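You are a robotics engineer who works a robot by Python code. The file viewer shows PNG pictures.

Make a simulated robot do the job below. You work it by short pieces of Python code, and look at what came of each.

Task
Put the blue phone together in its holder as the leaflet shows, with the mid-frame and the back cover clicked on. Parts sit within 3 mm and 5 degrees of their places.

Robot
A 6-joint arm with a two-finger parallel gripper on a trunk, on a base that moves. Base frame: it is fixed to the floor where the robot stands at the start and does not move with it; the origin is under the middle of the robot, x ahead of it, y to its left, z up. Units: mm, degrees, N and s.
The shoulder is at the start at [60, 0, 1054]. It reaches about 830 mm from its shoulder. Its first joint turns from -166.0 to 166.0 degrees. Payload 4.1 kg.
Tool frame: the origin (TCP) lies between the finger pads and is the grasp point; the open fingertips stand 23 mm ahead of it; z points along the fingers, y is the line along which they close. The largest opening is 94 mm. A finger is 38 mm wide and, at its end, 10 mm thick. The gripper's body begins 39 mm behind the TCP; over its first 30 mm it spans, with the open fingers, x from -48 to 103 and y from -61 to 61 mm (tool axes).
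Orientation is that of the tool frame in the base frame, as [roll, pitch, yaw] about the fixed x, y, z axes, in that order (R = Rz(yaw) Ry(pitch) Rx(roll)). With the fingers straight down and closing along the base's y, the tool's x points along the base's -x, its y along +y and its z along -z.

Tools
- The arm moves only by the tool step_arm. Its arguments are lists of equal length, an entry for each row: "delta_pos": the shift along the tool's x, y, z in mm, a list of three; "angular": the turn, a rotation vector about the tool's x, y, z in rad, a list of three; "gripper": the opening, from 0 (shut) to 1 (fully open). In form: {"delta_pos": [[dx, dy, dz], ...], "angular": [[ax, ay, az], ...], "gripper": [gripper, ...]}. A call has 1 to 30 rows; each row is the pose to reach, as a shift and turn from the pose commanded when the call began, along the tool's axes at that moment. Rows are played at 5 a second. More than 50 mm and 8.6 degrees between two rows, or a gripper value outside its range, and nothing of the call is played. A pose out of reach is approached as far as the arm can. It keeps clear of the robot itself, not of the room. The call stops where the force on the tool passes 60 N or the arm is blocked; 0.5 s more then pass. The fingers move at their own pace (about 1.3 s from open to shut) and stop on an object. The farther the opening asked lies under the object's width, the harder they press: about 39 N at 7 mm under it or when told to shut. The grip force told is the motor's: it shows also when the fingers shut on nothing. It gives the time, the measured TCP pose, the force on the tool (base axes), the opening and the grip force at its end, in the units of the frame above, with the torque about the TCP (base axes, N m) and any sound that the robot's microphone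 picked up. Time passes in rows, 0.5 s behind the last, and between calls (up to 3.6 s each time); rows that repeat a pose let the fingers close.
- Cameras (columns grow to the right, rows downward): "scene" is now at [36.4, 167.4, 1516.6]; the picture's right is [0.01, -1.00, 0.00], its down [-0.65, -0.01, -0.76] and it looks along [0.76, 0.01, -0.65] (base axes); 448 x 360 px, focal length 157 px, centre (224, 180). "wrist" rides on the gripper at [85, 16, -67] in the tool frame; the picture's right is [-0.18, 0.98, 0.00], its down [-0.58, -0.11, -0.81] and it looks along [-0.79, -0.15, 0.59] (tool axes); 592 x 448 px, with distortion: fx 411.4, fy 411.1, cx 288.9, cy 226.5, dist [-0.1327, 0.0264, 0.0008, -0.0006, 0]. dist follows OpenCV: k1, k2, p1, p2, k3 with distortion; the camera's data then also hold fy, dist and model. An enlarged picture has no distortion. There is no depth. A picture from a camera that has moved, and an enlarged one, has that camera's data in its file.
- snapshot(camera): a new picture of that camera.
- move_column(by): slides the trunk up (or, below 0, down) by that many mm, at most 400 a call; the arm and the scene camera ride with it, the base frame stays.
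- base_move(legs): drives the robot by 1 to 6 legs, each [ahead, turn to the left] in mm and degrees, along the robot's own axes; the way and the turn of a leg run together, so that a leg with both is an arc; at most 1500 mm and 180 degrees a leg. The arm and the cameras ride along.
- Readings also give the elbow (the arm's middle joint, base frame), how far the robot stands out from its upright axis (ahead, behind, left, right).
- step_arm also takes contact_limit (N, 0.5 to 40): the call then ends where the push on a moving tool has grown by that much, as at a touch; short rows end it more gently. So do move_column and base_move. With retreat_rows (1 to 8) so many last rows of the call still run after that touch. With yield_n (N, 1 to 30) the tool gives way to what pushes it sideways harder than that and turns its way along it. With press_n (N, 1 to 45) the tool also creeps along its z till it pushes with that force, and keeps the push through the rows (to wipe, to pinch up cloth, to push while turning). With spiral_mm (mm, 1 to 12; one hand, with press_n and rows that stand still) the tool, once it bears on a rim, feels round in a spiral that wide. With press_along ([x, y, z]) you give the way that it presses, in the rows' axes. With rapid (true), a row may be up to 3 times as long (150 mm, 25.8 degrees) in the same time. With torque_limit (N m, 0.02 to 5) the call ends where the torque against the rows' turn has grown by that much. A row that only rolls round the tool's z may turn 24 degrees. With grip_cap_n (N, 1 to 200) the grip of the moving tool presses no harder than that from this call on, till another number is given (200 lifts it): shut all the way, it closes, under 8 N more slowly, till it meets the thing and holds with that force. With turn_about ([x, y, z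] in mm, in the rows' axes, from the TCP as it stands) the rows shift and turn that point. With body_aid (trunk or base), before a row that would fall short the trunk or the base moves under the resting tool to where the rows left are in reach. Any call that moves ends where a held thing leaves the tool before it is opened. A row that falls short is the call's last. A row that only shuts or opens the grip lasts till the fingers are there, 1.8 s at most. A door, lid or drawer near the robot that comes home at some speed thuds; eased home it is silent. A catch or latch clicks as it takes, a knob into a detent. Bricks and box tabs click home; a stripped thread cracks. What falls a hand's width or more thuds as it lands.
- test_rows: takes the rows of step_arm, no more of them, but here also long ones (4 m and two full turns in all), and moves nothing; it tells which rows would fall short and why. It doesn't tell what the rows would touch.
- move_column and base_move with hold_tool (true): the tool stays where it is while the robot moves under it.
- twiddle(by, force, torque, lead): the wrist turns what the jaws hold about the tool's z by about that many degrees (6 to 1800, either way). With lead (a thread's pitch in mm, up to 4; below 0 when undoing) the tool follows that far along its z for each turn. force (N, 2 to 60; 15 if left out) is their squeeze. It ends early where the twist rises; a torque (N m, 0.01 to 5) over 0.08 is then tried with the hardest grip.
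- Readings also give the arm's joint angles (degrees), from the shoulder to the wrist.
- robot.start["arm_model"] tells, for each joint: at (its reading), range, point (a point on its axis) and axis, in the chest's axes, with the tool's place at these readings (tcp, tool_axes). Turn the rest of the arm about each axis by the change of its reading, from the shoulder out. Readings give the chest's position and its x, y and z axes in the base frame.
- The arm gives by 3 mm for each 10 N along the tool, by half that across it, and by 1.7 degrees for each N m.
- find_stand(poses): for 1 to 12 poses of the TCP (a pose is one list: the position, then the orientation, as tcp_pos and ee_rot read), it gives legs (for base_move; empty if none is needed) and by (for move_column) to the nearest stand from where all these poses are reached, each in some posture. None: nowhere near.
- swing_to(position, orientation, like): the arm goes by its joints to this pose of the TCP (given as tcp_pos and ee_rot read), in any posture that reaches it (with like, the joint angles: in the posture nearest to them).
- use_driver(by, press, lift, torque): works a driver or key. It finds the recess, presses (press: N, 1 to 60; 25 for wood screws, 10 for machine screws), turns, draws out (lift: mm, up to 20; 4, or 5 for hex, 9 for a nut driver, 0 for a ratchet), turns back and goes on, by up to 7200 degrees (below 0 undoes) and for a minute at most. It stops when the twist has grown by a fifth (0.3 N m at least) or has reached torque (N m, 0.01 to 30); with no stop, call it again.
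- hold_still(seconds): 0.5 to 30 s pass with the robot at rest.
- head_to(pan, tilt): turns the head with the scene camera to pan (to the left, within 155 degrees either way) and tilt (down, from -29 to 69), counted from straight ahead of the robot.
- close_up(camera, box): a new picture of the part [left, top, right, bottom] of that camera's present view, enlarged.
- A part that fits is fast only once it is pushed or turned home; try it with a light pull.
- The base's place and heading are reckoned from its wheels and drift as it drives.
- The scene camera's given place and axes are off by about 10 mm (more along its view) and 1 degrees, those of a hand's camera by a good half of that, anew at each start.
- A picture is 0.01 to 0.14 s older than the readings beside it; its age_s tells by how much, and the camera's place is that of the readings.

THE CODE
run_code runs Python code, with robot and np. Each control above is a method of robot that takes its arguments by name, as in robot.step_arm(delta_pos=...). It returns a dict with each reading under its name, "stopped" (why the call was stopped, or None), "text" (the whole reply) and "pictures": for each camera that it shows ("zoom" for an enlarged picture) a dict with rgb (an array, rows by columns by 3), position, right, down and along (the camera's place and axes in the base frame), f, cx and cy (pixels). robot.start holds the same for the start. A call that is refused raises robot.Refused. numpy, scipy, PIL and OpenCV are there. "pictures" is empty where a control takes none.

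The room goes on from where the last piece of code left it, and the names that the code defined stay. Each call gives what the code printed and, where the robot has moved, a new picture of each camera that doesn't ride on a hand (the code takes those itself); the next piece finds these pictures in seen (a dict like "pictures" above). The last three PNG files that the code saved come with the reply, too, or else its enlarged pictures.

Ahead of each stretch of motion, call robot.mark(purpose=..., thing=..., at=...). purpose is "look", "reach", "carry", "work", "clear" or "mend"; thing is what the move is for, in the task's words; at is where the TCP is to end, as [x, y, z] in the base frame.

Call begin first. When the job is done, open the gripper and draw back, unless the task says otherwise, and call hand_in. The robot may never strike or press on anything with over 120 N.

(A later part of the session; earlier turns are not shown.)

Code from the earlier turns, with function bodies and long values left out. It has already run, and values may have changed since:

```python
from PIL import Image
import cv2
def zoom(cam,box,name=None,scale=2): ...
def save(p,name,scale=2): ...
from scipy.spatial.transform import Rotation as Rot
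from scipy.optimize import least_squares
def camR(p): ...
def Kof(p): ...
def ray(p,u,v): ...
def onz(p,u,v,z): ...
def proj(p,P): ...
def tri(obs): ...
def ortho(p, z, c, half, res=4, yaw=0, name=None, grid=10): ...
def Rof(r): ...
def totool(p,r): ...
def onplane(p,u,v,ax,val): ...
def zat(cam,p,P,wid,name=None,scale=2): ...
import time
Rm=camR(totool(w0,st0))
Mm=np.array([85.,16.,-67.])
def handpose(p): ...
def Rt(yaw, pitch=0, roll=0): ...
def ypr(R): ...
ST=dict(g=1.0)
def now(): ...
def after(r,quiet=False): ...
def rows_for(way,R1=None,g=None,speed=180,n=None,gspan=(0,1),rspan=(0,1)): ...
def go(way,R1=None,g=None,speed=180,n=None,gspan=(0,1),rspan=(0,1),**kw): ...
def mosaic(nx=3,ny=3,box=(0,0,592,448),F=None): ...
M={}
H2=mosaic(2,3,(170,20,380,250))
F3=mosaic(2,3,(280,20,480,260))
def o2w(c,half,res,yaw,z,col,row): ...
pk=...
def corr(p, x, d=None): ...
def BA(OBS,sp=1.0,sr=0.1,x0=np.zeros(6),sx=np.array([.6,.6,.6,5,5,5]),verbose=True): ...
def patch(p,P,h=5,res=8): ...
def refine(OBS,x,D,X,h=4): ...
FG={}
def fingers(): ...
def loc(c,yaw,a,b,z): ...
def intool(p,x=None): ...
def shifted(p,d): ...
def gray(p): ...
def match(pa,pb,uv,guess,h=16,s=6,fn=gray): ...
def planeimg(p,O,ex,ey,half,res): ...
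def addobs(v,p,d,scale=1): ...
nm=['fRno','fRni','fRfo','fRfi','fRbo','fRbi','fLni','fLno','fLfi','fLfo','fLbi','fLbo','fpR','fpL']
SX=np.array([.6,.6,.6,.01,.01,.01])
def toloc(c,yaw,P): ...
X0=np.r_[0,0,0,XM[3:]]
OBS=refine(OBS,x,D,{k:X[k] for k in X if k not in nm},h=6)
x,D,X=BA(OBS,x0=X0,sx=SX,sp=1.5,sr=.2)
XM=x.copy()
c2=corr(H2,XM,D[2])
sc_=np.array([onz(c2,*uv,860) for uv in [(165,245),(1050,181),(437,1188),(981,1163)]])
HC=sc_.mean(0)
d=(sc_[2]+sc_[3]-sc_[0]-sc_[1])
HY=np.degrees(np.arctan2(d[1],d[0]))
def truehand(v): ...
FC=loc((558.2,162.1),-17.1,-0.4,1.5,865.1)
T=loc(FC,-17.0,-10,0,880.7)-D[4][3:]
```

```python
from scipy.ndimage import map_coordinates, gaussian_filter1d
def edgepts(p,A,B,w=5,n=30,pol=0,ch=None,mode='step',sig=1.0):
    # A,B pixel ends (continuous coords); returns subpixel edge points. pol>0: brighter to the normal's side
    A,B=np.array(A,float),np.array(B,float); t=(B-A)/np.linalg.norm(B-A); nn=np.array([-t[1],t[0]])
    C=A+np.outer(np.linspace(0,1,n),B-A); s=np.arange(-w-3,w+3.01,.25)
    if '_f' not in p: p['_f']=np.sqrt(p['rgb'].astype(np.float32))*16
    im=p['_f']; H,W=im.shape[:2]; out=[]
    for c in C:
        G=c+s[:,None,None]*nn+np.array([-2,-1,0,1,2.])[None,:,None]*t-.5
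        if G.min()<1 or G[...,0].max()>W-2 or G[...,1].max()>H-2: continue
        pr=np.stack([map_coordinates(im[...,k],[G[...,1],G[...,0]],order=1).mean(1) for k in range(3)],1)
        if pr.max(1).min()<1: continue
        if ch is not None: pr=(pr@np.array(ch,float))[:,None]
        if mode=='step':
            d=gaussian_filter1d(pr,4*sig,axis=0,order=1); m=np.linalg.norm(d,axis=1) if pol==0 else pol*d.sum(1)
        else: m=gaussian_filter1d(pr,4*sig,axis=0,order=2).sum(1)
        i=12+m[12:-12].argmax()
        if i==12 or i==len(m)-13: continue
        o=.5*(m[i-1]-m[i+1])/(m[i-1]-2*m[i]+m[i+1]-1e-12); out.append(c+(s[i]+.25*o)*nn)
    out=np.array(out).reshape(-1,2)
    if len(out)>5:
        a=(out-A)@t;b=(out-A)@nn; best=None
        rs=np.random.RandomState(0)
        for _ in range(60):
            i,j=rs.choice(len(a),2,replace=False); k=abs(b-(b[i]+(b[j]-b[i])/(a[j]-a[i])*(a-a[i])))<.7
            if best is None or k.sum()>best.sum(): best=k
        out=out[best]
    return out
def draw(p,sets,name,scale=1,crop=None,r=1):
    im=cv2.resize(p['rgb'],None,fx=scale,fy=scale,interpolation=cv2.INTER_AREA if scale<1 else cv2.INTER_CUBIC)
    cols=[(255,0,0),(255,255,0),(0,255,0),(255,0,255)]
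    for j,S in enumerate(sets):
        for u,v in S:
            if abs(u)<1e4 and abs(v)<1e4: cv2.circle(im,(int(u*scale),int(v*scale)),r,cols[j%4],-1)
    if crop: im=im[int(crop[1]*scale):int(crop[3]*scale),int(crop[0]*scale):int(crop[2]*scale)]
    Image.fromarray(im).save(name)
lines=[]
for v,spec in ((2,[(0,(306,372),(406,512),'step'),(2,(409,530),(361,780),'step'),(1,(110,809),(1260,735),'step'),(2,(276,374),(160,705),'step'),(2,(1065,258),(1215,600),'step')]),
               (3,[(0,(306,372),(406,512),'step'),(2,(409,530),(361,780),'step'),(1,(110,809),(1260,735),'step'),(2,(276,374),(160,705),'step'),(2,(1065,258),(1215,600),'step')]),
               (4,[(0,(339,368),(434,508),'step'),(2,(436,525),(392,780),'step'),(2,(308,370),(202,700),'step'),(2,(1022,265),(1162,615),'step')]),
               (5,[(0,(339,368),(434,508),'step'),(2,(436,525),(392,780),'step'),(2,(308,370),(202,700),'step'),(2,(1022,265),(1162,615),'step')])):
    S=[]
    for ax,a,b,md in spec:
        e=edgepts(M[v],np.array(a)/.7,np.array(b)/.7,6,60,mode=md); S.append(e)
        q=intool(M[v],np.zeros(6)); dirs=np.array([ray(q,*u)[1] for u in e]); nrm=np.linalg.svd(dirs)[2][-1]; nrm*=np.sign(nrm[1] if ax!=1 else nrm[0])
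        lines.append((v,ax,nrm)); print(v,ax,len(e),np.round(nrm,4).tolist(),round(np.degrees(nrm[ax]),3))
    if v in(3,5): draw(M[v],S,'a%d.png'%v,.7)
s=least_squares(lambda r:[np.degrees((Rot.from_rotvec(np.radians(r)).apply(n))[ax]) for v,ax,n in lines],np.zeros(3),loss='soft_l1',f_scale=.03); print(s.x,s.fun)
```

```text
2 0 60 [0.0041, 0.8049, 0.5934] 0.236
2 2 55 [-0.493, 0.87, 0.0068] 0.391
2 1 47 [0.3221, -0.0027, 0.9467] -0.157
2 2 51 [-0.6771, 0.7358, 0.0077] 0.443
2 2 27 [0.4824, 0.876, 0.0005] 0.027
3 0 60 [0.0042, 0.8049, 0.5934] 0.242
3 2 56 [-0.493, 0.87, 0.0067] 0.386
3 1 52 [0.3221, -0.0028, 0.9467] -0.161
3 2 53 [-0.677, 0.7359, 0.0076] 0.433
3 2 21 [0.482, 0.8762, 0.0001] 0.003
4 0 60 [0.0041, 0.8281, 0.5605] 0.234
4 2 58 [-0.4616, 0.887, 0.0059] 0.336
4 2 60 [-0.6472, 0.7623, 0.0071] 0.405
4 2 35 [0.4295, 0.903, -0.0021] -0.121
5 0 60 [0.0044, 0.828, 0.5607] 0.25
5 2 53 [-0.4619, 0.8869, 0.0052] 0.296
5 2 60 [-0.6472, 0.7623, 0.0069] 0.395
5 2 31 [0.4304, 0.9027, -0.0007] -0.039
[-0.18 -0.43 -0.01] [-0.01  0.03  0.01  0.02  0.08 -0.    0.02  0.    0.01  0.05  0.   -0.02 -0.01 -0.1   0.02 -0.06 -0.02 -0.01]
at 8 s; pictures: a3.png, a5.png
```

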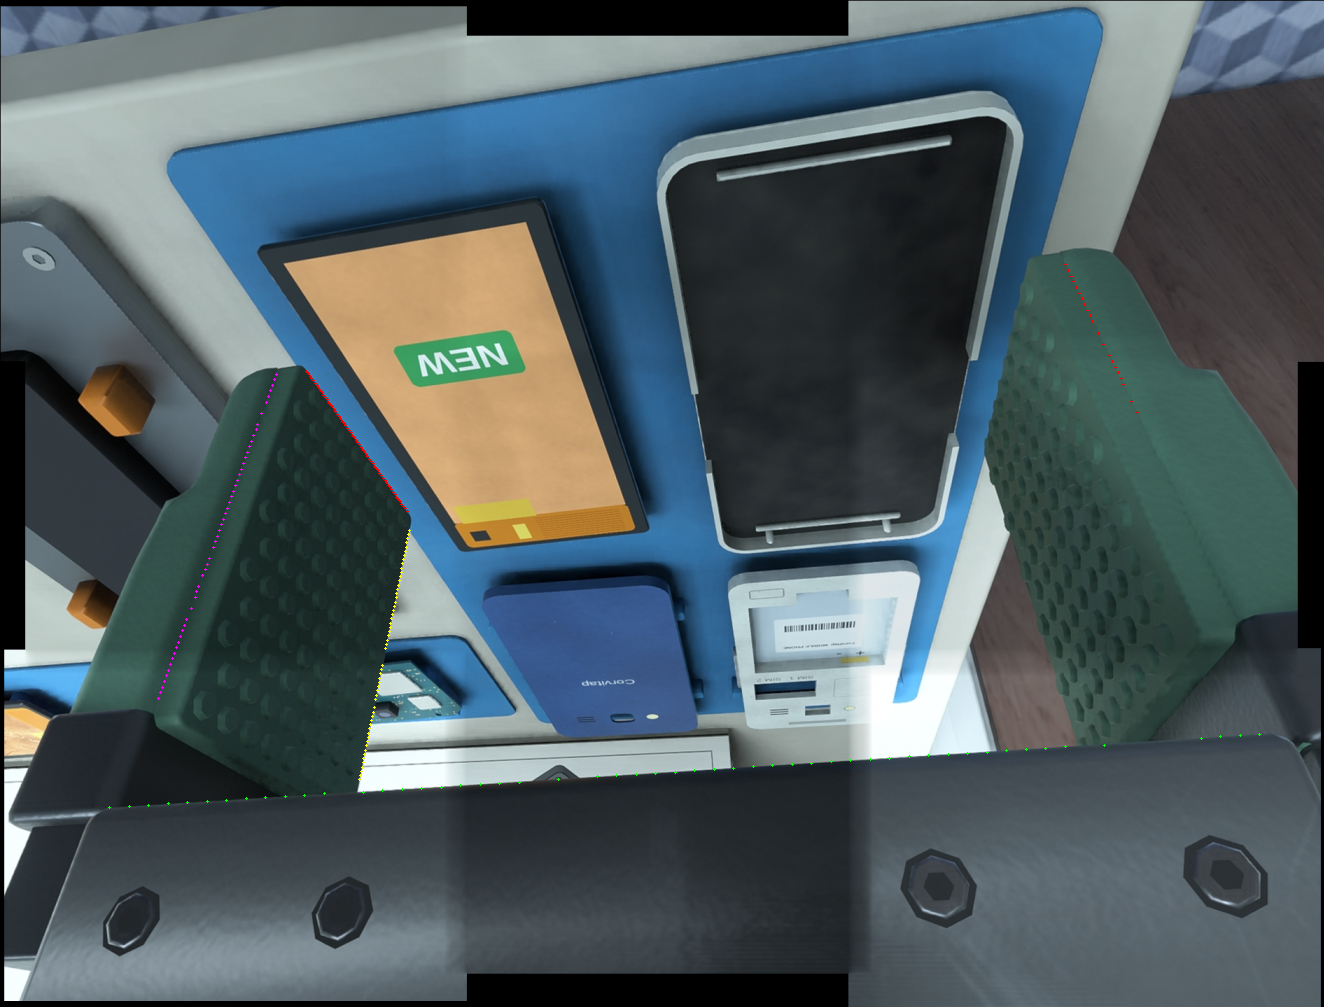

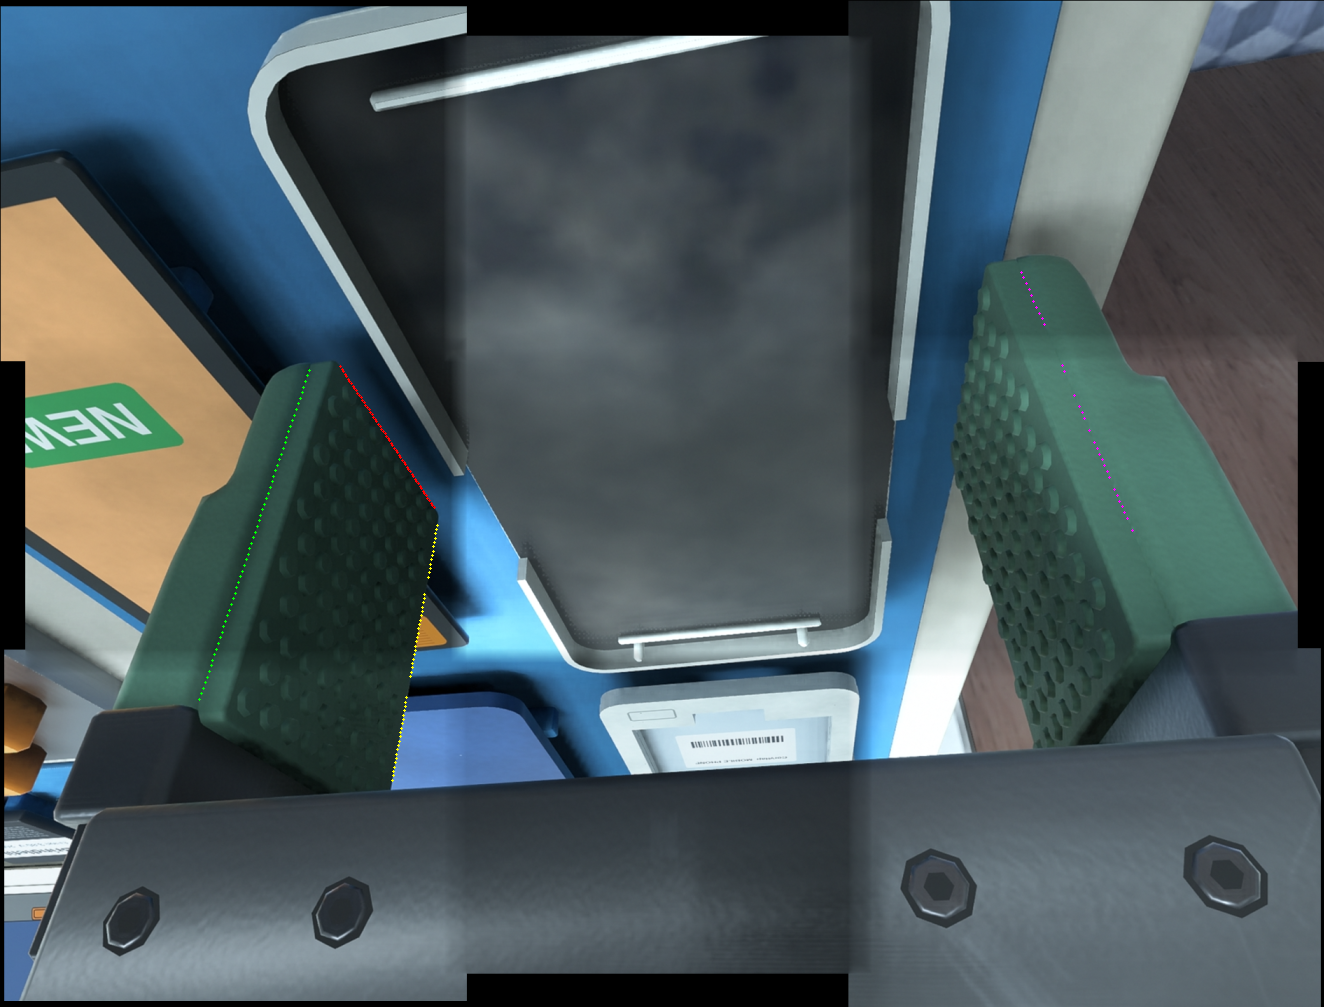

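```python
XM=np.array([-0.18,-0.43,-0.01,5.3,-2.6,4.7])
FLIP=np.diag([-1.,1,-1])
def T4(P,R): T=np.eye(4);T[:3,:3]=R;T[:3,3]=P;return T
def rv(v): return Rot.from_rotvec(np.radians(v)).as_matrix()
CMD={1:T4(*handpose(M[1]))}
for v,(Tg,yw) in {2:((412,-5,1000),-12),3:((492,150,945),-16.5),4:((551.08,164.16,915),-17.1),5:((547.96,167.36,881.14),-17)}.items():
    CMD[v]=CMD[v-1]@np.linalg.inv(T4(*handpose(M[v-1])))@T4(Tg,Rt(yw))
PR=dict(fL=69.,fW=34.15,ft=1.6,fg0=-5.8,fg1=26.2,fh=4.8,fpa=63.5,fpb=18.,fpz=0.3,hA=82.7,hB=44.06,dL=59.,dW=31.2,dcW=27.2,dc0=-55.)
MOD={}
MOD['front']={}
for s,n in((1,'L'),(-1,'R')):
    for w_,wn in(('fW','o'),('(fW-ft)','i')):
        MOD['front'][n+wn+'n']=f'(-59,{s}*{w_},0),(-8,{s}*{w_},0)'; MOD['front'][n+wn+'f']=f'(28,{s}*{w_},0),(59,{s}*{w_},0)'
        MOD['front']['f'+n+'n'+wn]=f'(fg0,{s}*{w_},0),'; MOD['front']['f'+n+'f'+wn]=f'(fg1,{s}*{w_},0),'; MOD['front']['f'+n+'b'+wn]=f'(fg1,{s}*{w_},-fh),'
    MOD['front']['fp'+n]=f'(fpa,{s}*fpb,fpz),'
for s,n in((1,'F'),(-1,'N')):
    MOD['front'][n+'o']=f'({s}*fL,-24,0),({s}*fL,24,0)'; MOD['front'][n+'i']=f'({s}*(fL-ft),-24,0),({s}*(fL-ft),24,0)'
MOD['holder']=dict(sFR='(hA,-hB,0),',sFL='(hA,hB,0),',sNR='(-hA,-hB,0),',sNL='(-hA,hB,0),')
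_cc={}
def geo(m,k,pr):
    s=MOD[m][k]
    if s not in _cc: _cc[s]=compile(s,'','eval')
    return np.array(eval(_cc[s],{},pr),float)
# object states: name -> model, pose [x,y,z,yaw,rx,ry], held?
OB={'front0':dict(m='front',q=np.r_[FC,-17,0,0],held=False),'holder':dict(m='holder',q=np.r_[HC,HY,0,0],held=False)}
def Tob(q): return T4(q[:3],Rot.from_euler('ZXY',q[3:],degrees=True).as_matrix())
HV={v:T4(*handpose(M[v])) for v in M}     # hand poses
for v in D: HV[v]=T4(*truehand(v))
def Tcam(): return T4(Mm+XM[3:],rv(XM[:3])@Rm)
def camv(p,T):
    C=T@Tcam(); q=dict(p); q['position']=C[:3,3]; q['right'],q['down'],q['along']=C[:3,:3].T; return q
def Tw(o,v): return (HV[v]@T4(0,FLIP) if OB[o]['held'] else np.eye(4))@Tob(OB[o]['q'])
def ap(T,P): return np.asarray(P,float)@T[:3,:3].T+T[:3,3]
def nrm(p,uv): return (np.atleast_2d(uv)-[p['cx'],p['cy']])/p['f']
EO={}   # (view,obj,key)->normalised coords
PX={k:X[k].copy() for k in X if k not in nm and k not in MOD['holder'] and k!='lens'}
for (v,k),uv in OBS.items():
    if k!='lens': EO[v,'front0' if k in nm else 'holder' if k in MOD['holder'] else None,k]=nrm(M[v],uv)
for k,uv in zip(('sNR','sNL','sFR','sFL'),[(165,245),(1050.5,181),(437,1188.5),(981,1163.5)]): EO[2,'holder',k]=nrm(H2,uv)
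GW={1:94.4,2:94.4,3:94.4,4:83.9,5:83.9}
def hidden(v,P):
    Q=ap(np.linalg.inv(HV[v]),P); o=Tcam()[:3,3]; d=Q-o; g=GW[v]/2; hid=np.zeros(len(Q),bool)
    for lo,hi in(((-20,g-.3,-60),(20,g+14,23.3)),((-20,-g-14,-60),(20,-g+.3,23.3)),((-20,g,-60),(20,g+19,0)),((-20,-g-19,-60),(20,-g,0))):
        with np.errstate(all='ignore'): t1=(np.array(lo)-o)/d;t2=(np.array(hi)-o)/d
        a=np.minimum(t1,t2).max(1);b=np.maximum(t1,t2).min(1); hid|=(a<b)&(a<1.02)
    return hid|(d@[0.3221+.012,0,0.9467]<0)
def meas(v,o,keys=None,p=None,w=5,show=None,scale=.7,occ=None):
    p=p or M[v]; c=camv(p,HV[v]); m=OB[o]['m']; S=[];pred=[]
    for k in keys or MOD[m]:
        G=ap(Tw(o,v),geo(m,k,PR))
        if len(G)<2: continue
        Pn=G[0]+np.outer(np.linspace(0,1,40),G[1]-G[0]); uv=proj(c,Pn); Hh,Ww=p['rgb'].shape[:2]
        ok=~hidden(v,Pn)&(uv[:,0]>8)&(uv[:,1]>8)&(uv[:,0]<Ww-8)&(uv[:,1]<Hh-8)
        if occ is not None: ok&=~occ(Pn)
        EO.pop((v,o,k),None)
        if ok.sum()<8: continue
        runs=np.split(np.where(ok)[0],np.where(np.diff(np.where(ok)[0])>1)[0]+1); r_=max(runs,key=len)
        A,B=uv[r_[0]],uv[r_[-1]]
        if np.linalg.norm(B-A)<15: continue
        pol=POL.get((m,k),0)
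        if pol is not 0:
            t=(B-A)/np.linalg.norm(B-A); pol=np.sign((proj(c,Pn[r_[0]]+Tw(o,v)[:3,:3]@np.array(pol,float))[0]-A)@[-t[1],t[0]])
        e=edgepts(p,A,B,w,30,pol); pred.append(uv[ok][::3])
        if len(e)<12: continue
        mu=e.mean(0); t=np.linalg.svd(e-mu)[2][0]; sd=((e-mu)@t).std()
        EO[v,o,k]=nrm(p,np.array([mu-sd*t,mu+sd*t])); S.append(e)
    if show: draw(p,[np.vstack(S) if S else [],np.vstack(pred)],show,scale)
    return [k for (vv,oo,k) in EO if vv==v and oo==o]
POL={}
for k in MOD['front']:
    if k[0] in 'LRFN': POL['front',k]=tuple(np.array(dict(L=(0,1,0),R=(0,-1,0),F=(1,0,0),N=(-1,0,0))[k[0]])*(1 if k[1]=='i' else -1))
def solve(views=(),objs=(),pars=(),points=(),sp=1.2,sr=.2,verbose=True,only=None):
    views,objs,pars,points=map(list,(views,objs,pars,points))
    obs=[(v,o,k,u) for (v,o,k),u in EO.items() if (only is None or v in only) and (v in views or o in objs or (o is None and k in points) or (o and any(p_ in MOD[OB[o]['m']][k] for p_ in pars)))]
    H0={v:T4(*handpose(M[v])) for v in views}; Ci=np.linalg.inv(Tcam())
    q0=np.concatenate([np.r_[np.degrees(Rot.from_matrix(HV[v][:3,:3]@H0[v][:3,:3].T).as_rotvec()),HV[v][:3,3]-H0[v][:3,3]] for v in views]+[OB[o]['q'] for o in objs]+[[PR[k] for k in pars]]+[PX[k] for k in points])
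    i1=6*len(views);i2=i1+6*len(objs);i3=i2+len(pars)
    def un(q):
        hv=dict(HV); 
        for j,v in enumerate(views): d=q[6*j:6*j+6]; hv[v]=T4(H0[v][:3,3]+d[3:],rv(d[:3])@H0[v][:3,:3])
        oq={o:OB[o]['q'] for o in OB}; oq.update({o:q[i1+6*j:i1+6*j+6] for j,o in enumerate(objs)})
        pr=dict(PR); pr.update(zip(pars,q[i2:i3])); px=dict(PX); px.update(zip(points,q[i3:].reshape(-1,3))); return hv,oq,pr,px
    uv_={o[0] for o in obs}; uo_={o[1] for o in obs if o[1]}
    def f(q,parts=False):
        hv,oq,pr,px=un(q); Wc={v:Ci@np.linalg.inv(hv[v]) for v in uv_}; To={o:Tob(oq[o]) for o in uo_}; out=[]; Hc=Ci@T4(0,FLIP)
        for v,o,k,u in obs:
            if o is None: Q=ap(Wc[v],px[k][None])
            else: Q=ap((Hc if OB[o]['held'] else Wc[v])@To[o],geo(OB[o]['m'],k,pr))
            if len(Q)==1: out.append((Q[0,:2]/Q[0,2]-u[0])*1168/.4)
            else:
                a,b=Q; l=np.array([a[1]*b[2]-a[2]*b[1],a[2]*b[0]-a[0]*b[2],a[0]*b[1]-a[1]*b[0]]); out.append((u@l[:2]+l[2])/np.hypot(l[0],l[1])*1168/.25)
        if parts: return out
        out.append((q[:i1].reshape(-1,6)/([sr]*3+[sp]*3)).ravel())
        for o in objs: out.append(oq[o][4:]/OB[o].get('tilt',5 if OB[o]['held'] else .02))
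        out.append((q-q0)/20)
        return np.concatenate(out)
    s=least_squares(f,q0,loss='soft_l1',f_scale=1.5,max_nfev=60,x_scale='jac'); hv,oq,pr,px=un(s.x); C=np.sqrt(np.diag(np.linalg.inv(s.jac.T@s.jac)))
    HV.update(hv);PR.update(pr);PX.update(px)
    for o in objs: OB[o]['q']=oq[o].copy()
    res=f(s.x,True)
    if verbose:
        print('rms',round(float(np.sqrt(np.mean(np.concatenate(res)**2))),2),'n',len(obs),'bad',[(v,o,k,r_.round(1).tolist()) for (v,o,k,u),r_ in zip(obs,res) if abs(r_).max()>3.5])
        for j,v in enumerate(views): print(' view',v,HV[v][:3,3],ypr(HV[v][:3,:3]),'-read',s.x[6*j+3:6*j+6],'-cmd',HV[v][:3,3]-CMD[v][:3,3],ypr(HV[v][:3,:3])-ypr(CMD[v][:3,:3]),'sd',C[6*j+3:6*j+6])
        for j,o in enumerate(objs): print(' ',o,OB[o]['q'],'sd',C[i1+6*j:i1+6*j+6])
        if pars: print(' ',{k:round(float(PR[k]),2) for k in pars})
meas(3,'front0',p=F3); meas(4,'front0')
HV[5][:3,3]+=[-0.8,1.8,0]
print(meas(5,'front0',w=12)); solve([5]); meas(5,'front0',w=4,show='a.png')
t0=time.time()
solve([1,2,3,4,5],['front0','holder'],[k for k in PR if k[0] in 'fh'],list(PX)); print(time.time()-t0)
```

```text
code24:61: SyntaxWarning: "is not" with 'int' literal. Did you mean "!="?
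  if pol is not 0:
['Lon', 'Lof', 'Lin', 'Lif', 'Ron', 'Rof', 'Rin', 'Rif', 'Fo', 'Fi', 'Ni']
rms 20.5 n 11 bad [(5, 'front0', 'Lon', [-6.4, -3.7]), (5, 'front0', 'Lin', [58.1, 52.5]), (5, 'front0', 'Lif', [39.8, 37.6]), (5, 'front0', 'Rif', [-3.5, -4.0]), (5, 'front0', 'Fo', [3.9, 1.9])]
 view 5 [549.82 165.58 882.19] [-16.92  -0.02   0.23] -read [ 0.16  1.55 -0.89] -cmd [-2.33  1.05 -1.01] [0.07 0.01 0.08] sd [0.02 0.06 0.06]
rms 2.41 n 90 bad [(3, 'front0', 'Rin', [-3.0, -4.3]), (3, 'front0', 'Fo', [-21.1, -21.1])]
 view 1 [ 366.24 -196.82 1162.7 ] [-0.15 -0.17  0.02] -read [-0.58  0.45  0.2 ] -cmd [-0.58  0.45  0.2 ] [ 0.1  -0.17  0.01] sd [0.95 1.09 1.01]
 view 2 [411.36  -2.33 997.39] [-11.68  -0.17  -0.  ] -read [-0.24  0.35  0.46] -cmd [-0.64  2.67 -2.61] [ 0.32 -0.17 -0.  ] sd [0.63 0.7  0.61]
 view 3 [487.66 149.18 946.99] [-16.33  -0.19  -0.08] -read [-0.04  0.09 -0.11] -cmd [-5.58  2.01 -0.89] [ 0.46 -0.3   0.01] sd [0.6  0.69 0.63]
 view 4 [553.82 163.12 913.45] [-17.45   0.12  -0.14] -read [ 1.17 -1.69 -0.51] -cmd [-3.02  1.23 -2.57] [-0.03 -0.08 -0.23] sd [0.67 0.73 0.61]
 view 5 [549.54 164.46 882.99] [-16.95   0.12   0.4 ] -read [-0.13  0.43 -0.09] -cmd [-2.62 -0.07 -0.22] [0.03 0.15 0.25] sd [0.66 0.73 0.64]
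  front0 [557.79 162.77 866.29 -17.06   0.    -0.  ] sd [0.89 0.67 0.8  0.1  0.02 0.02]
  holder [510.17 -46.71 861.16 -17.93  -0.    -0.  ] sd [0.74 0.75 0.78 0.11 0.02 0.02]
  {'fL': 68.97, 'fW': 34.0, 'ft': 1.64, 'fg0': -5.87, 'fg1': 26.07, 'fh': 4.79, 'fpa': 64.31, 'fpb': 18.01, 'fpz': 0.03, 'hA': 82.85, 'hB': 44.01}
2.3285303115844727
at 8 s; pictures: a.png
```

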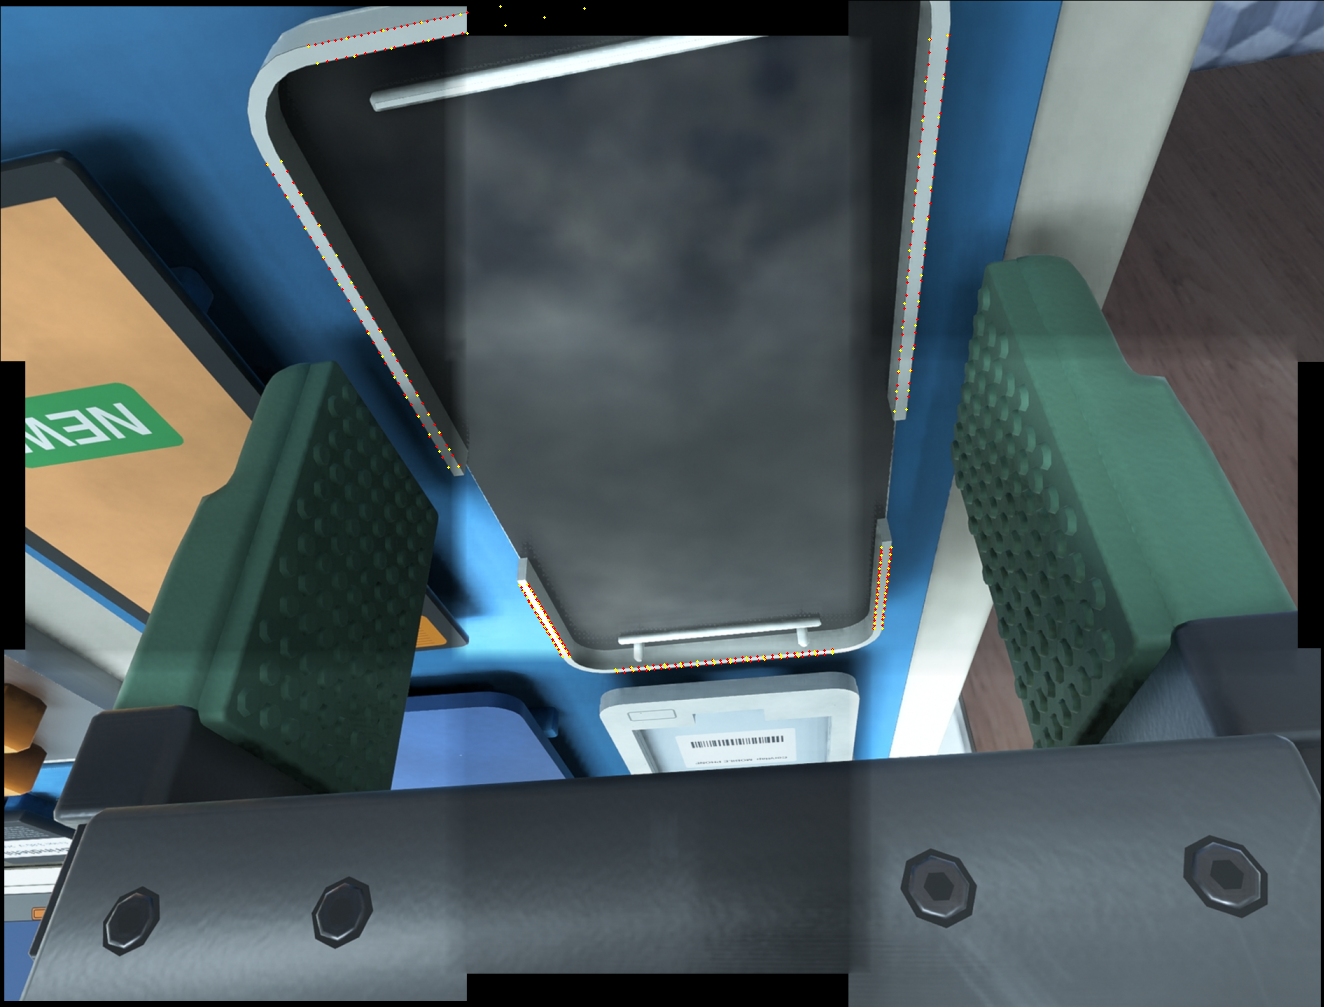

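```python
EO.pop((3,'front0','Fo'))
PR.update(fL=69.,fW=34.,fg0=-6.,fg1=26.,fh=4.8,fpb=18.,hA=83.,hB=44.,fpz=0.)
solve([1,2,3,4,5],['front0','holder'],['ft','fpa','hA'],list(PX))
print(now()[0],ypr(now()[1]))
ST['cmd']=CMD[5].copy(); ST['v']=5; ST['T']=HV[5].copy()
def rows_for(way,R1=None,g=None,speed=180,n=None,gat=0,rspan=(0,1),hold=0,T0=None):
    T0=ST['T'] if T0 is None else T0
    P0,R0=T0[:3,3],T0[:3,:3]; R1=R0 if R1 is None else R1
    W=np.vstack([P0]+[np.array(x,float) for x in way])
    if len(W)>2:
        for _ in range(4):
            Q=[W[0]]
            for i in range(len(W)-1):
                if i>0: Q.append(.75*W[i]+.25*W[i+1])
                if i<len(W)-2: Q.append(.25*W[i]+.75*W[i+1])
            W=np.vstack(Q+[W[-1]])
    s=np.r_[0,np.cumsum(np.linalg.norm(np.diff(W,axis=0),axis=1))]; L=max(s[-1],1e-9)
    r_=Rot.from_matrix(R0.T@R1).as_rotvec()
    if n is None: n=int(min(30,max(2,np.ceil(1.5*L/(speed*.2)),np.ceil(1.5*np.degrees(np.linalg.norm(r_))/7/(rspan[1]-rspan[0])))))
    t=np.r_[np.arange(1,n+1)/n,np.ones(hold)]; sm=lambda t:3*t*t-2*t**3; u=sm(t)
    Pp=np.c_[[np.interp(u*L,s,W[:,k]) for k in range(3)]].T
    ur=sm(np.clip((t-rspan[0])/(rspan[1]-rspan[0]),0,1)); g=ST['g'] if g is None else g
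    gs=[float(g) if (i+1)/n>gat else float(ST['g']) for i in range(len(t))]
    return dict(delta_pos=((Pp-P0)@R0).tolist(),angular=np.outer(ur,r_).tolist(),gripper=gs)
def go(way,R1=None,g=None,speed=180,n=None,gat=0,rspan=(0,1),hold=0,T0=None,**kw):
    rw=rows_for(way,R1,g,speed,n,gat,rspan,hold,T0)
    r=robot.step_arm(**rw,**kw); ST['g']=rw['gripper'][-1]
    ST['cmd']=ST['cmd']@T4(rw['delta_pos'][-1],Rot.from_rotvec(rw['angular'][-1]).as_matrix())
    after(r); ST['T']=T4(ST['P'],ST['R'])
    print('   rows',len(rw['gripper']),'stopped',r['stopped'],'read-cmd',ST['P']-ST['cmd'][:3,3],ypr(ST['R'])-ypr(ST['cmd'][:3,:3]))
    if r['stopped']: ST['cmd']=ST['T'].copy()
    return r
def view(name=None):
    v=max(M)+1; M[v]=mosaic(3,3,(0,0,592,448)); HV[v]=T4(*handpose(M[v])); CMD[v]=ST['cmd'].copy(); GW[v]=ST['r']['grip_width']; ST['v']=v
    if name: save(M[v],name,.7)
    return v
T=loc(OB['front0']['q'],-17.06,-8.4,0,882.3)
robot.mark(purpose='reach',thing='front frame of the blue phone',at=T.tolist())
go([T],Rt(-17.05),g=0,n=2,hold=4,grip_cap_n=20)
v=view(); FG[v]=fingers()
OB['front1']=dict(m='front',held=True)
def toheld(o_from,o_to,v):
    T=np.linalg.inv(HV[v]@T4(0,FLIP))@Tw(o_from,v); OB[o_to]=dict(m=OB[o_from]['m'],held=True,q=np.r_[T[:3,3],Rot.from_matrix(T[:3,:3]).as_euler('ZXY',degrees=True)])
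toheld('front0','front1',v); print(OB['front1']['q']); OB['front1']['q'][[1,3]]=0
meas(v,'front1',w=9); solve(objs=['front1']); meas(v,'front1',w=4,show='a.png'); solve(objs=['front1'])
```

```text
rms 0.95 n 89 bad [(3, 'front0', 'Rin', [-4.4, -5.4])]
 view 1 [ 366.29 -196.69 1162.75] [-0.14 -0.18  0.01] -read [-0.54  0.58  0.25] -cmd [-0.54  0.58  0.25] [ 0.11 -0.18  0.01] sd [0.87 0.87 0.9 ]
 view 2 [411.38  -2.27 997.45] [-11.67  -0.19  -0.01] -read [-0.21  0.41  0.51] -cmd [-0.62  2.73 -2.55] [ 0.33 -0.19 -0.01] sd [0.61 0.68 0.6 ]
 view 3 [487.7  149.12 946.9 ] [-16.34  -0.2   -0.1 ] -read [-0.    0.02 -0.2 ] -cmd [-5.54  1.95 -0.97] [ 0.45 -0.3  -0.01] sd [0.59 0.62 0.59]
 view 4 [553.69 163.01 913.47] [-17.46   0.14  -0.12] -read [ 1.05 -1.81 -0.5 ] -cmd [-3.14  1.12 -2.56] [-0.03 -0.06 -0.21] sd [0.6  0.63 0.58]
 view 5 [549.49 164.33 883.01] [-16.95   0.13   0.43] -read [-0.17  0.3  -0.07] -cmd [-2.66 -0.19 -0.2 ] [0.03 0.17 0.28] sd [0.6  0.63 0.58]
  front0 [557.78 162.65 866.31 -17.06   0.    -0.  ] sd [0.6  0.63 0.58 0.1  0.02 0.02]
  holder [510.09 -46.62 861.23 -17.93  -0.    -0.  ] sd [0.64 0.62 0.61 0.11 0.02 0.02]
  {'ft': 1.64, 'fpa': 64.25, 'hA': 82.79}
[549.67 164.03 883.08] [-16.9    0.2    0.46]
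t: 9.6 | tcp_pos: [552.0, 164.6, 882.6] | ee_rot: [-179.6, -0.2, 163.3] | contact_force: [0.4, 0.5, 0.7] | mean force: [-0.31, -0.01, 0.07] | torque: [-0.03, 0.02, 0.01] | grip_width: 67.1 | grip_force: 17.7
   hand [551.05 165.66 882.87] [-16.83  -0.15  -0.33]
   rows 6 stopped None read-cmd [-1.35  0.36  0.38] [ 0.25  0.02 -0.05]
[  7.35  -0.84 -16.55  -0.23   0.33  -0.15]
rms 18.85 n 10 bad [(6, 'front1', 'Lon', [-53.2, -44.7]), (6, 'front1', 'Lof', [-8.4, -1.8]), (6, 'front1', 'Lin', [4.1, 16.3]), (6, 'front1', 'Lif', [29.8, 31.8])]
  front1 [  7.54  -0.01 -16.85   0.23   0.56  -0.92] sd [0.23 0.04 0.07 0.04 0.11 0.08]
rms 3.25 n 9 bad [(6, 'front1', 'Lof', [-5.7, 1.7]), (6, 'front1', 'Lin', [-0.8, 10.5]), (6, 'front1', 'Lif', [-5.1, 1.6])]
  front1 [  7.22   0.01 -16.84   0.3    0.53  -1.04] sd [0.17 0.03 0.04 0.02 0.11 0.04]
at 10 s; pictures: scene, a.png
```

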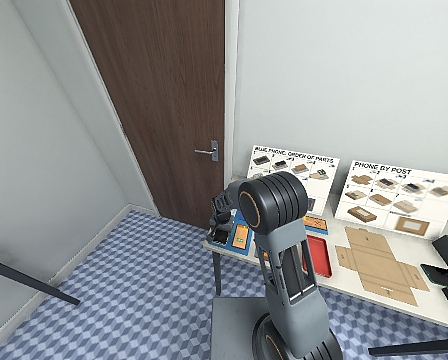

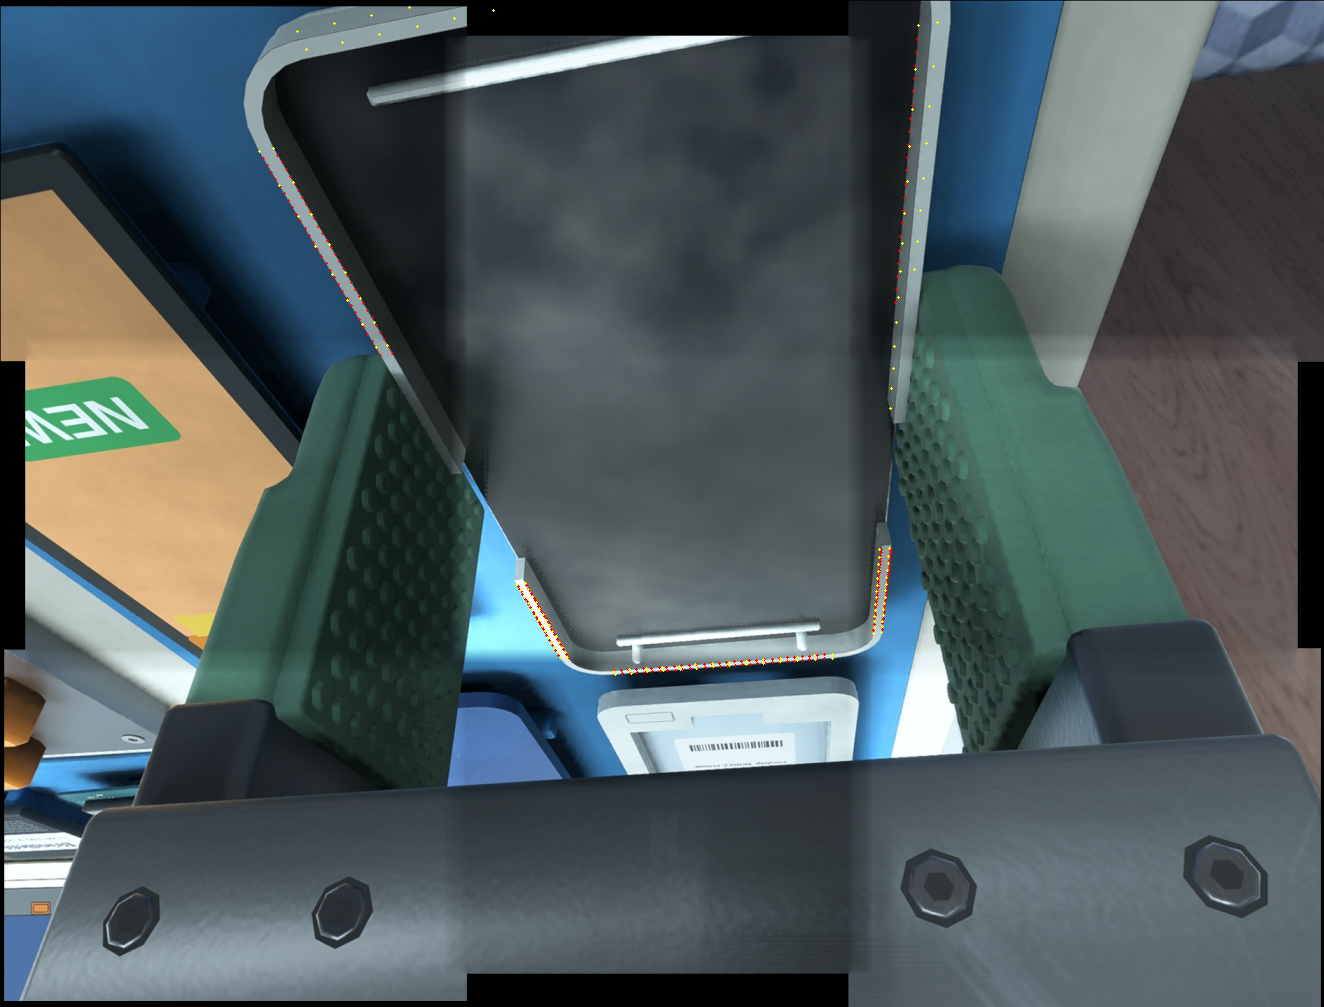

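```python
def coarse(v,objs,what,p=None,sd=(2,2,1.5,.6,.4,.4),keys=None,occ=None):
    # what: 'view' or an object's name
    p=p or M[v]
    if '_f' not in p: p['_f']=np.sqrt(p['rgb'].astype(np.float32))*16
    im=p['_f'];Hh,Ww=im.shape[:2]; S=np.arange(-70,70.1,.5); segs=[]; c=camv(p,HV[v])
    for o in objs:
        m=OB[o]['m']; T=Tw(o,v)
        for k in (keys or {}).get(o,MOD[m]):
            G=geo(m,k,PR)
            if len(G)<2: continue
            ns=3 if np.linalg.norm(G[1]-G[0])>20 else 1
            for j in range(ns):
                Pl=G[0]+np.outer((j+np.linspace(.1,.9,15))/ns,G[1]-G[0]); Pn=ap(T,Pl); uv=proj(c,Pn)
                ok=~hidden(v,Pn)&(uv[:,0]>20)&(uv[:,1]>20)&(uv[:,0]<Ww-20)&(uv[:,1]<Hh-20)
                if occ is not None: ok&=~occ(Pn)
                if ok.sum()<7: continue
                uv=uv[ok];t=uv[-1]-uv[0];t/=np.linalg.norm(t);nn=np.array([-t[1],t[0]])
                Gd=uv[None]+S[:,None,None]*nn-.5
                pr=np.stack([map_coordinates(im[...,q],[Gd[...,1],Gd[...,0]],order=1,mode='nearest') for q in range(3)],-1)
                bad=(pr.max(-1)<1).any(1); d=gaussian_filter1d(pr.mean(1),2.5,axis=0,order=1)*2
                pol=POL.get((m,k))
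                mg=np.linalg.norm(d,axis=1) if pol is None else (np.sign((proj(c,Pn[ok][0]+T[:3,:3]@np.array(pol,float))[0]-uv[0])@nn)*d.sum(1)/1.7).clip(0)
                mg[gaussian_filter1d(bad*1.,4)>.01]=0
                segs.append((o,Pl[ok].mean(0),nn,mg/(mg+.5*mg.max()+4)))
    H0=HV[v].copy(); q0=None if what=='view' else OB[what]['q'].copy()
    def setp(d):
        if what=='view': HV[v]=T4(H0[:3,3]+d[:3],rv(d[[4,5,3]])@H0[:3,:3])
        else: OB[what]['q']=q0+d
    def off():
        c=camv(p,HV[v]); return np.array([proj(c,ap(Tw(o,v),P))[0]@nn for o,P,nn,_ in segs])
    o0=off();J=[]
    for i in range(6): setp(np.eye(6)[i]*.1); J.append((off()-o0)/.1)
    J=np.array(J); PRF=np.array([s[3] for s in segs]); sd=np.array(sd,float); rs=np.random.RandomState(1); C=rs.randn(60000,6)*sd
    from scipy.ndimage import maximum_filter1d
    for bl,st in((8,.3),(6,.2),(4,.12),(3,.08),(2,.05),(1,.03),(1,.015),(1,.01)):
        B=gaussian_filter1d(maximum_filter1d(PRF,bl*2-1,axis=1),bl,axis=1)
        ix=np.clip(np.round((C@J+70)*2).astype(int),0,len(S)-1); sc=B[np.arange(len(segs)),ix].sum(1)-.05*((C/sd)**2).sum(1)
        top=C[np.argsort(-sc)[:300]]; a=top[rs.randint(300,size=20000)]
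        C=np.vstack([top,a+rs.randn(20000,6)*sd*st*.5+(top[rs.randint(300,size=20000)]-top[rs.randint(300,size=20000)])*rs.rand(20000,1)])
    setp(top[0]); return top[0],round(float(sc.max()/len(segs)),2),len(segs)
def fitobj(v,o,sd=(2,2,1.5,1,.5,.5),show=None,keys=None,occ=None,p=None):
    print('coarse',coarse(v,[o],o,sd=sd,keys={o:keys} if keys else None,occ=occ)); meas(v,o,keys,p=p,w=4,occ=occ); solve(objs=[o],verbose=False); meas(v,o,keys,p=p,w=3,show=show,occ=occ); solve(objs=[o])
OB['front1']['q']=np.array([7.35,0,-16.5,0,0,0.])
fitobj(6,'front1',show='a.png')
S=[]
for ax,a,b in [(2,(483,520),(448,780)),(2,(361,362),(275,680)),(2,(953,275),(1066,630))]:
    e=edgepts(M[6],np.array(a)/.7,np.array(b)/.7,9,60); S.append(e)
    q=intool(M[6],np.zeros(6)); dirs=np.array([ray(q,*u)[1] for u in e]); n_=np.linalg.svd(dirs)[2][-1]; n_*=np.sign(n_[1]); lines.append((6,ax,n_))
for v,ax,n_ in lines:
    n2=rv(XM[:3])@n_
    if ax!=1: print(v,GW[v],ax,round(n2[0]/n2[1] if ax==2 else n2[2]/n2[1],4),round(np.degrees(n2[ax]),2))
```

```text
coarse (array([ 0.54,  0.45,  0.27, -0.18,  0.28, -0.25]), 0.57, 29)
rms 0.84 n 12 bad []
  front1 [  7.87   0.44 -16.2   -0.18   0.33  -0.24] sd [0.01 0.02 0.02 0.01 0.1  0.02]
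2 94.4 0 0.7324 -0.01
2 94.4 2 -0.5664 0.02
2 94.4 2 -0.92 0.02
2 94.4 2 0.5509 0.08
3 94.4 0 0.7324 -0.0
3 94.4 2 -0.5665 0.02
3 94.4 2 -0.9197 0.01
3 94.4 2 0.5503 0.05
4 83.9 0 0.6723 0.0
4 83.9 2 -0.5202 -0.02
4 83.9 2 -0.8487 -0.01
4 83.9 2 0.4759 -0.1
5 83.9 0 0.6725 0.02
5 83.9 2 -0.5206 -0.06
5 83.9 2 -0.8487 -0.02
5 83.9 2 0.477 -0.02
6 67.1 2 -0.4421 0.01
6 67.1 2 -0.7287 -0.02
6 67.1 2 0.3555 -0.14
at 10 s; pictures: a.png
```

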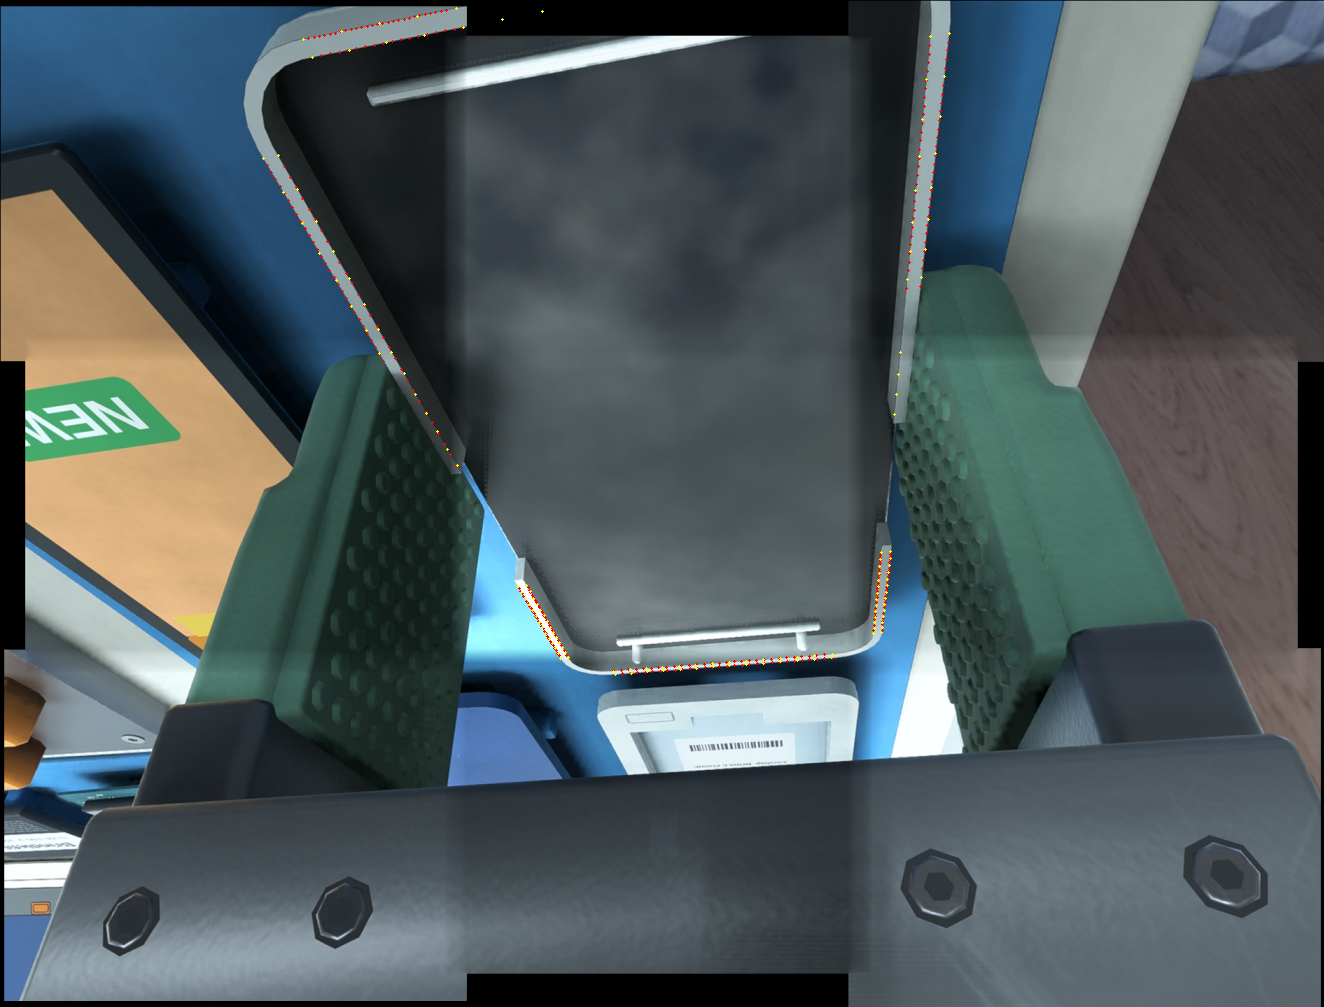

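```python
XM[3:]=[4.7,-2.9,5.8]
solve([1,2,3,4,5],['front0','holder','front1'],['hA'],list(PX))
def handfor(o,Tpart): return Tpart@np.linalg.inv(T4(0,FLIP)@Tob(OB[o]['q']))
hq=OB['holder']['q']; ZP=hq[2]+8.3
Tt=handfor('front1',Tob(np.r_[hq[:2],ZP+5.8+11,hq[3],0,0])); print(Tt[:3,3],ypr(Tt[:3,:3]))
P0=ST['T'][:3,3]
robot.mark(purpose='carry',thing='front frame into the holder',at=(Tt[:3,3]-[0,0,11]).tolist())
go([P0+[0,0,45],Tt[:3,3]+[0,0,25],Tt[:3,3]],Tt[:3,:3],speed=150,rspan=(.2,.9))
v=view(); fitobj(v,'front1',sd=(1,.5,1,.3,.5,1),show='a.png')
print(proj(camv(M[v],HV[v]),np.vstack([ap(Tw('holder',v),geo('holder',k,PR)) for k in ('sFR','sFL')]))*.7)
```

```text
rms 0.94 n 101 bad [(3, 'front0', 'Rin', [-4.4, -5.4])]
 view 1 [ 366.22 -196.78 1162.76] [-0.14 -0.19  0.01] -read [-0.61  0.49  0.27] -cmd [-0.61  0.49  0.27] [ 0.11 -0.18  0.01] sd [0.87 0.86 0.9 ]
 view 2 [411.37  -2.27 997.46] [-11.67  -0.19  -0.01] -read [-0.23  0.41  0.53] -cmd [-0.63  2.73 -2.54] [ 0.33 -0.19 -0.01] sd [0.61 0.68 0.6 ]
 view 3 [487.72 149.16 946.91] [-16.34  -0.2   -0.1 ] -read [ 0.02  0.07 -0.19] -cmd [-5.53  1.99 -0.96] [ 0.45 -0.3  -0.01] sd [0.59 0.62 0.59]
 view 4 [553.71 163.06 913.48] [-17.45   0.14  -0.12] -read [ 1.07 -1.75 -0.49] -cmd [-3.12  1.17 -2.55] [-0.03 -0.06 -0.21] sd [0.6  0.63 0.58]
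 view 5 [549.51 164.37 883.02] [-16.95   0.13   0.43] -read [-0.16  0.34 -0.06] -cmd [-2.65 -0.15 -0.19] [0.03 0.17 0.28] sd [0.6  0.63 0.58]
  front0 [558.28 162.23 865.22 -17.06   0.    -0.  ] sd [0.6  0.63 0.58 0.1  0.02 0.02]
  holder [510.6  -47.03 860.15 -17.92  -0.    -0.  ] sd [0.64 0.62 0.61 0.11 0.02 0.02]
  front1 [  8.47   0.14 -17.3   -0.18   0.33  -0.24] sd [0.01 0.02 0.02 0.01 0.1  0.02]
  {'hA': 82.79}
[502.58 -44.5  902.58] [-17.75  -0.24  -0.33]
t: 12.7 | tcp_pos: [500.1, -43.8, 902.7] | ee_rot: [-179.5, 0.1, 162.1] | contact_force: [-0.7, 0.9, 0.0] | torque: [0.01, -0.02, -0.01] | grip_width: 67.1 | grip_force: 17.2
   hand [499.56 -43.8  901.9 ] [-17.9    0.01  -0.32]
   rows 13 stopped None read-cmd [-3.44  0.86 -0.1 ] [ 0.1   0.26 -0.04]
coarse (array([ 0.02,  0.03, -0.01, -0.  , -0.01,  0.03]), 0.56, 30)
rms 1.48 n 24 bad [(7, 'front1', 'Ron', [7.7, -0.4])]
  front1 [  8.48   0.13 -17.29  -0.18   0.38  -0.22] sd [0.01 0.02 0.02 0.01 0.08 0.01]
[[558.3  619.44]
 [902.87 589.1 ]]
at 13 s; pictures: scene, a.png
```

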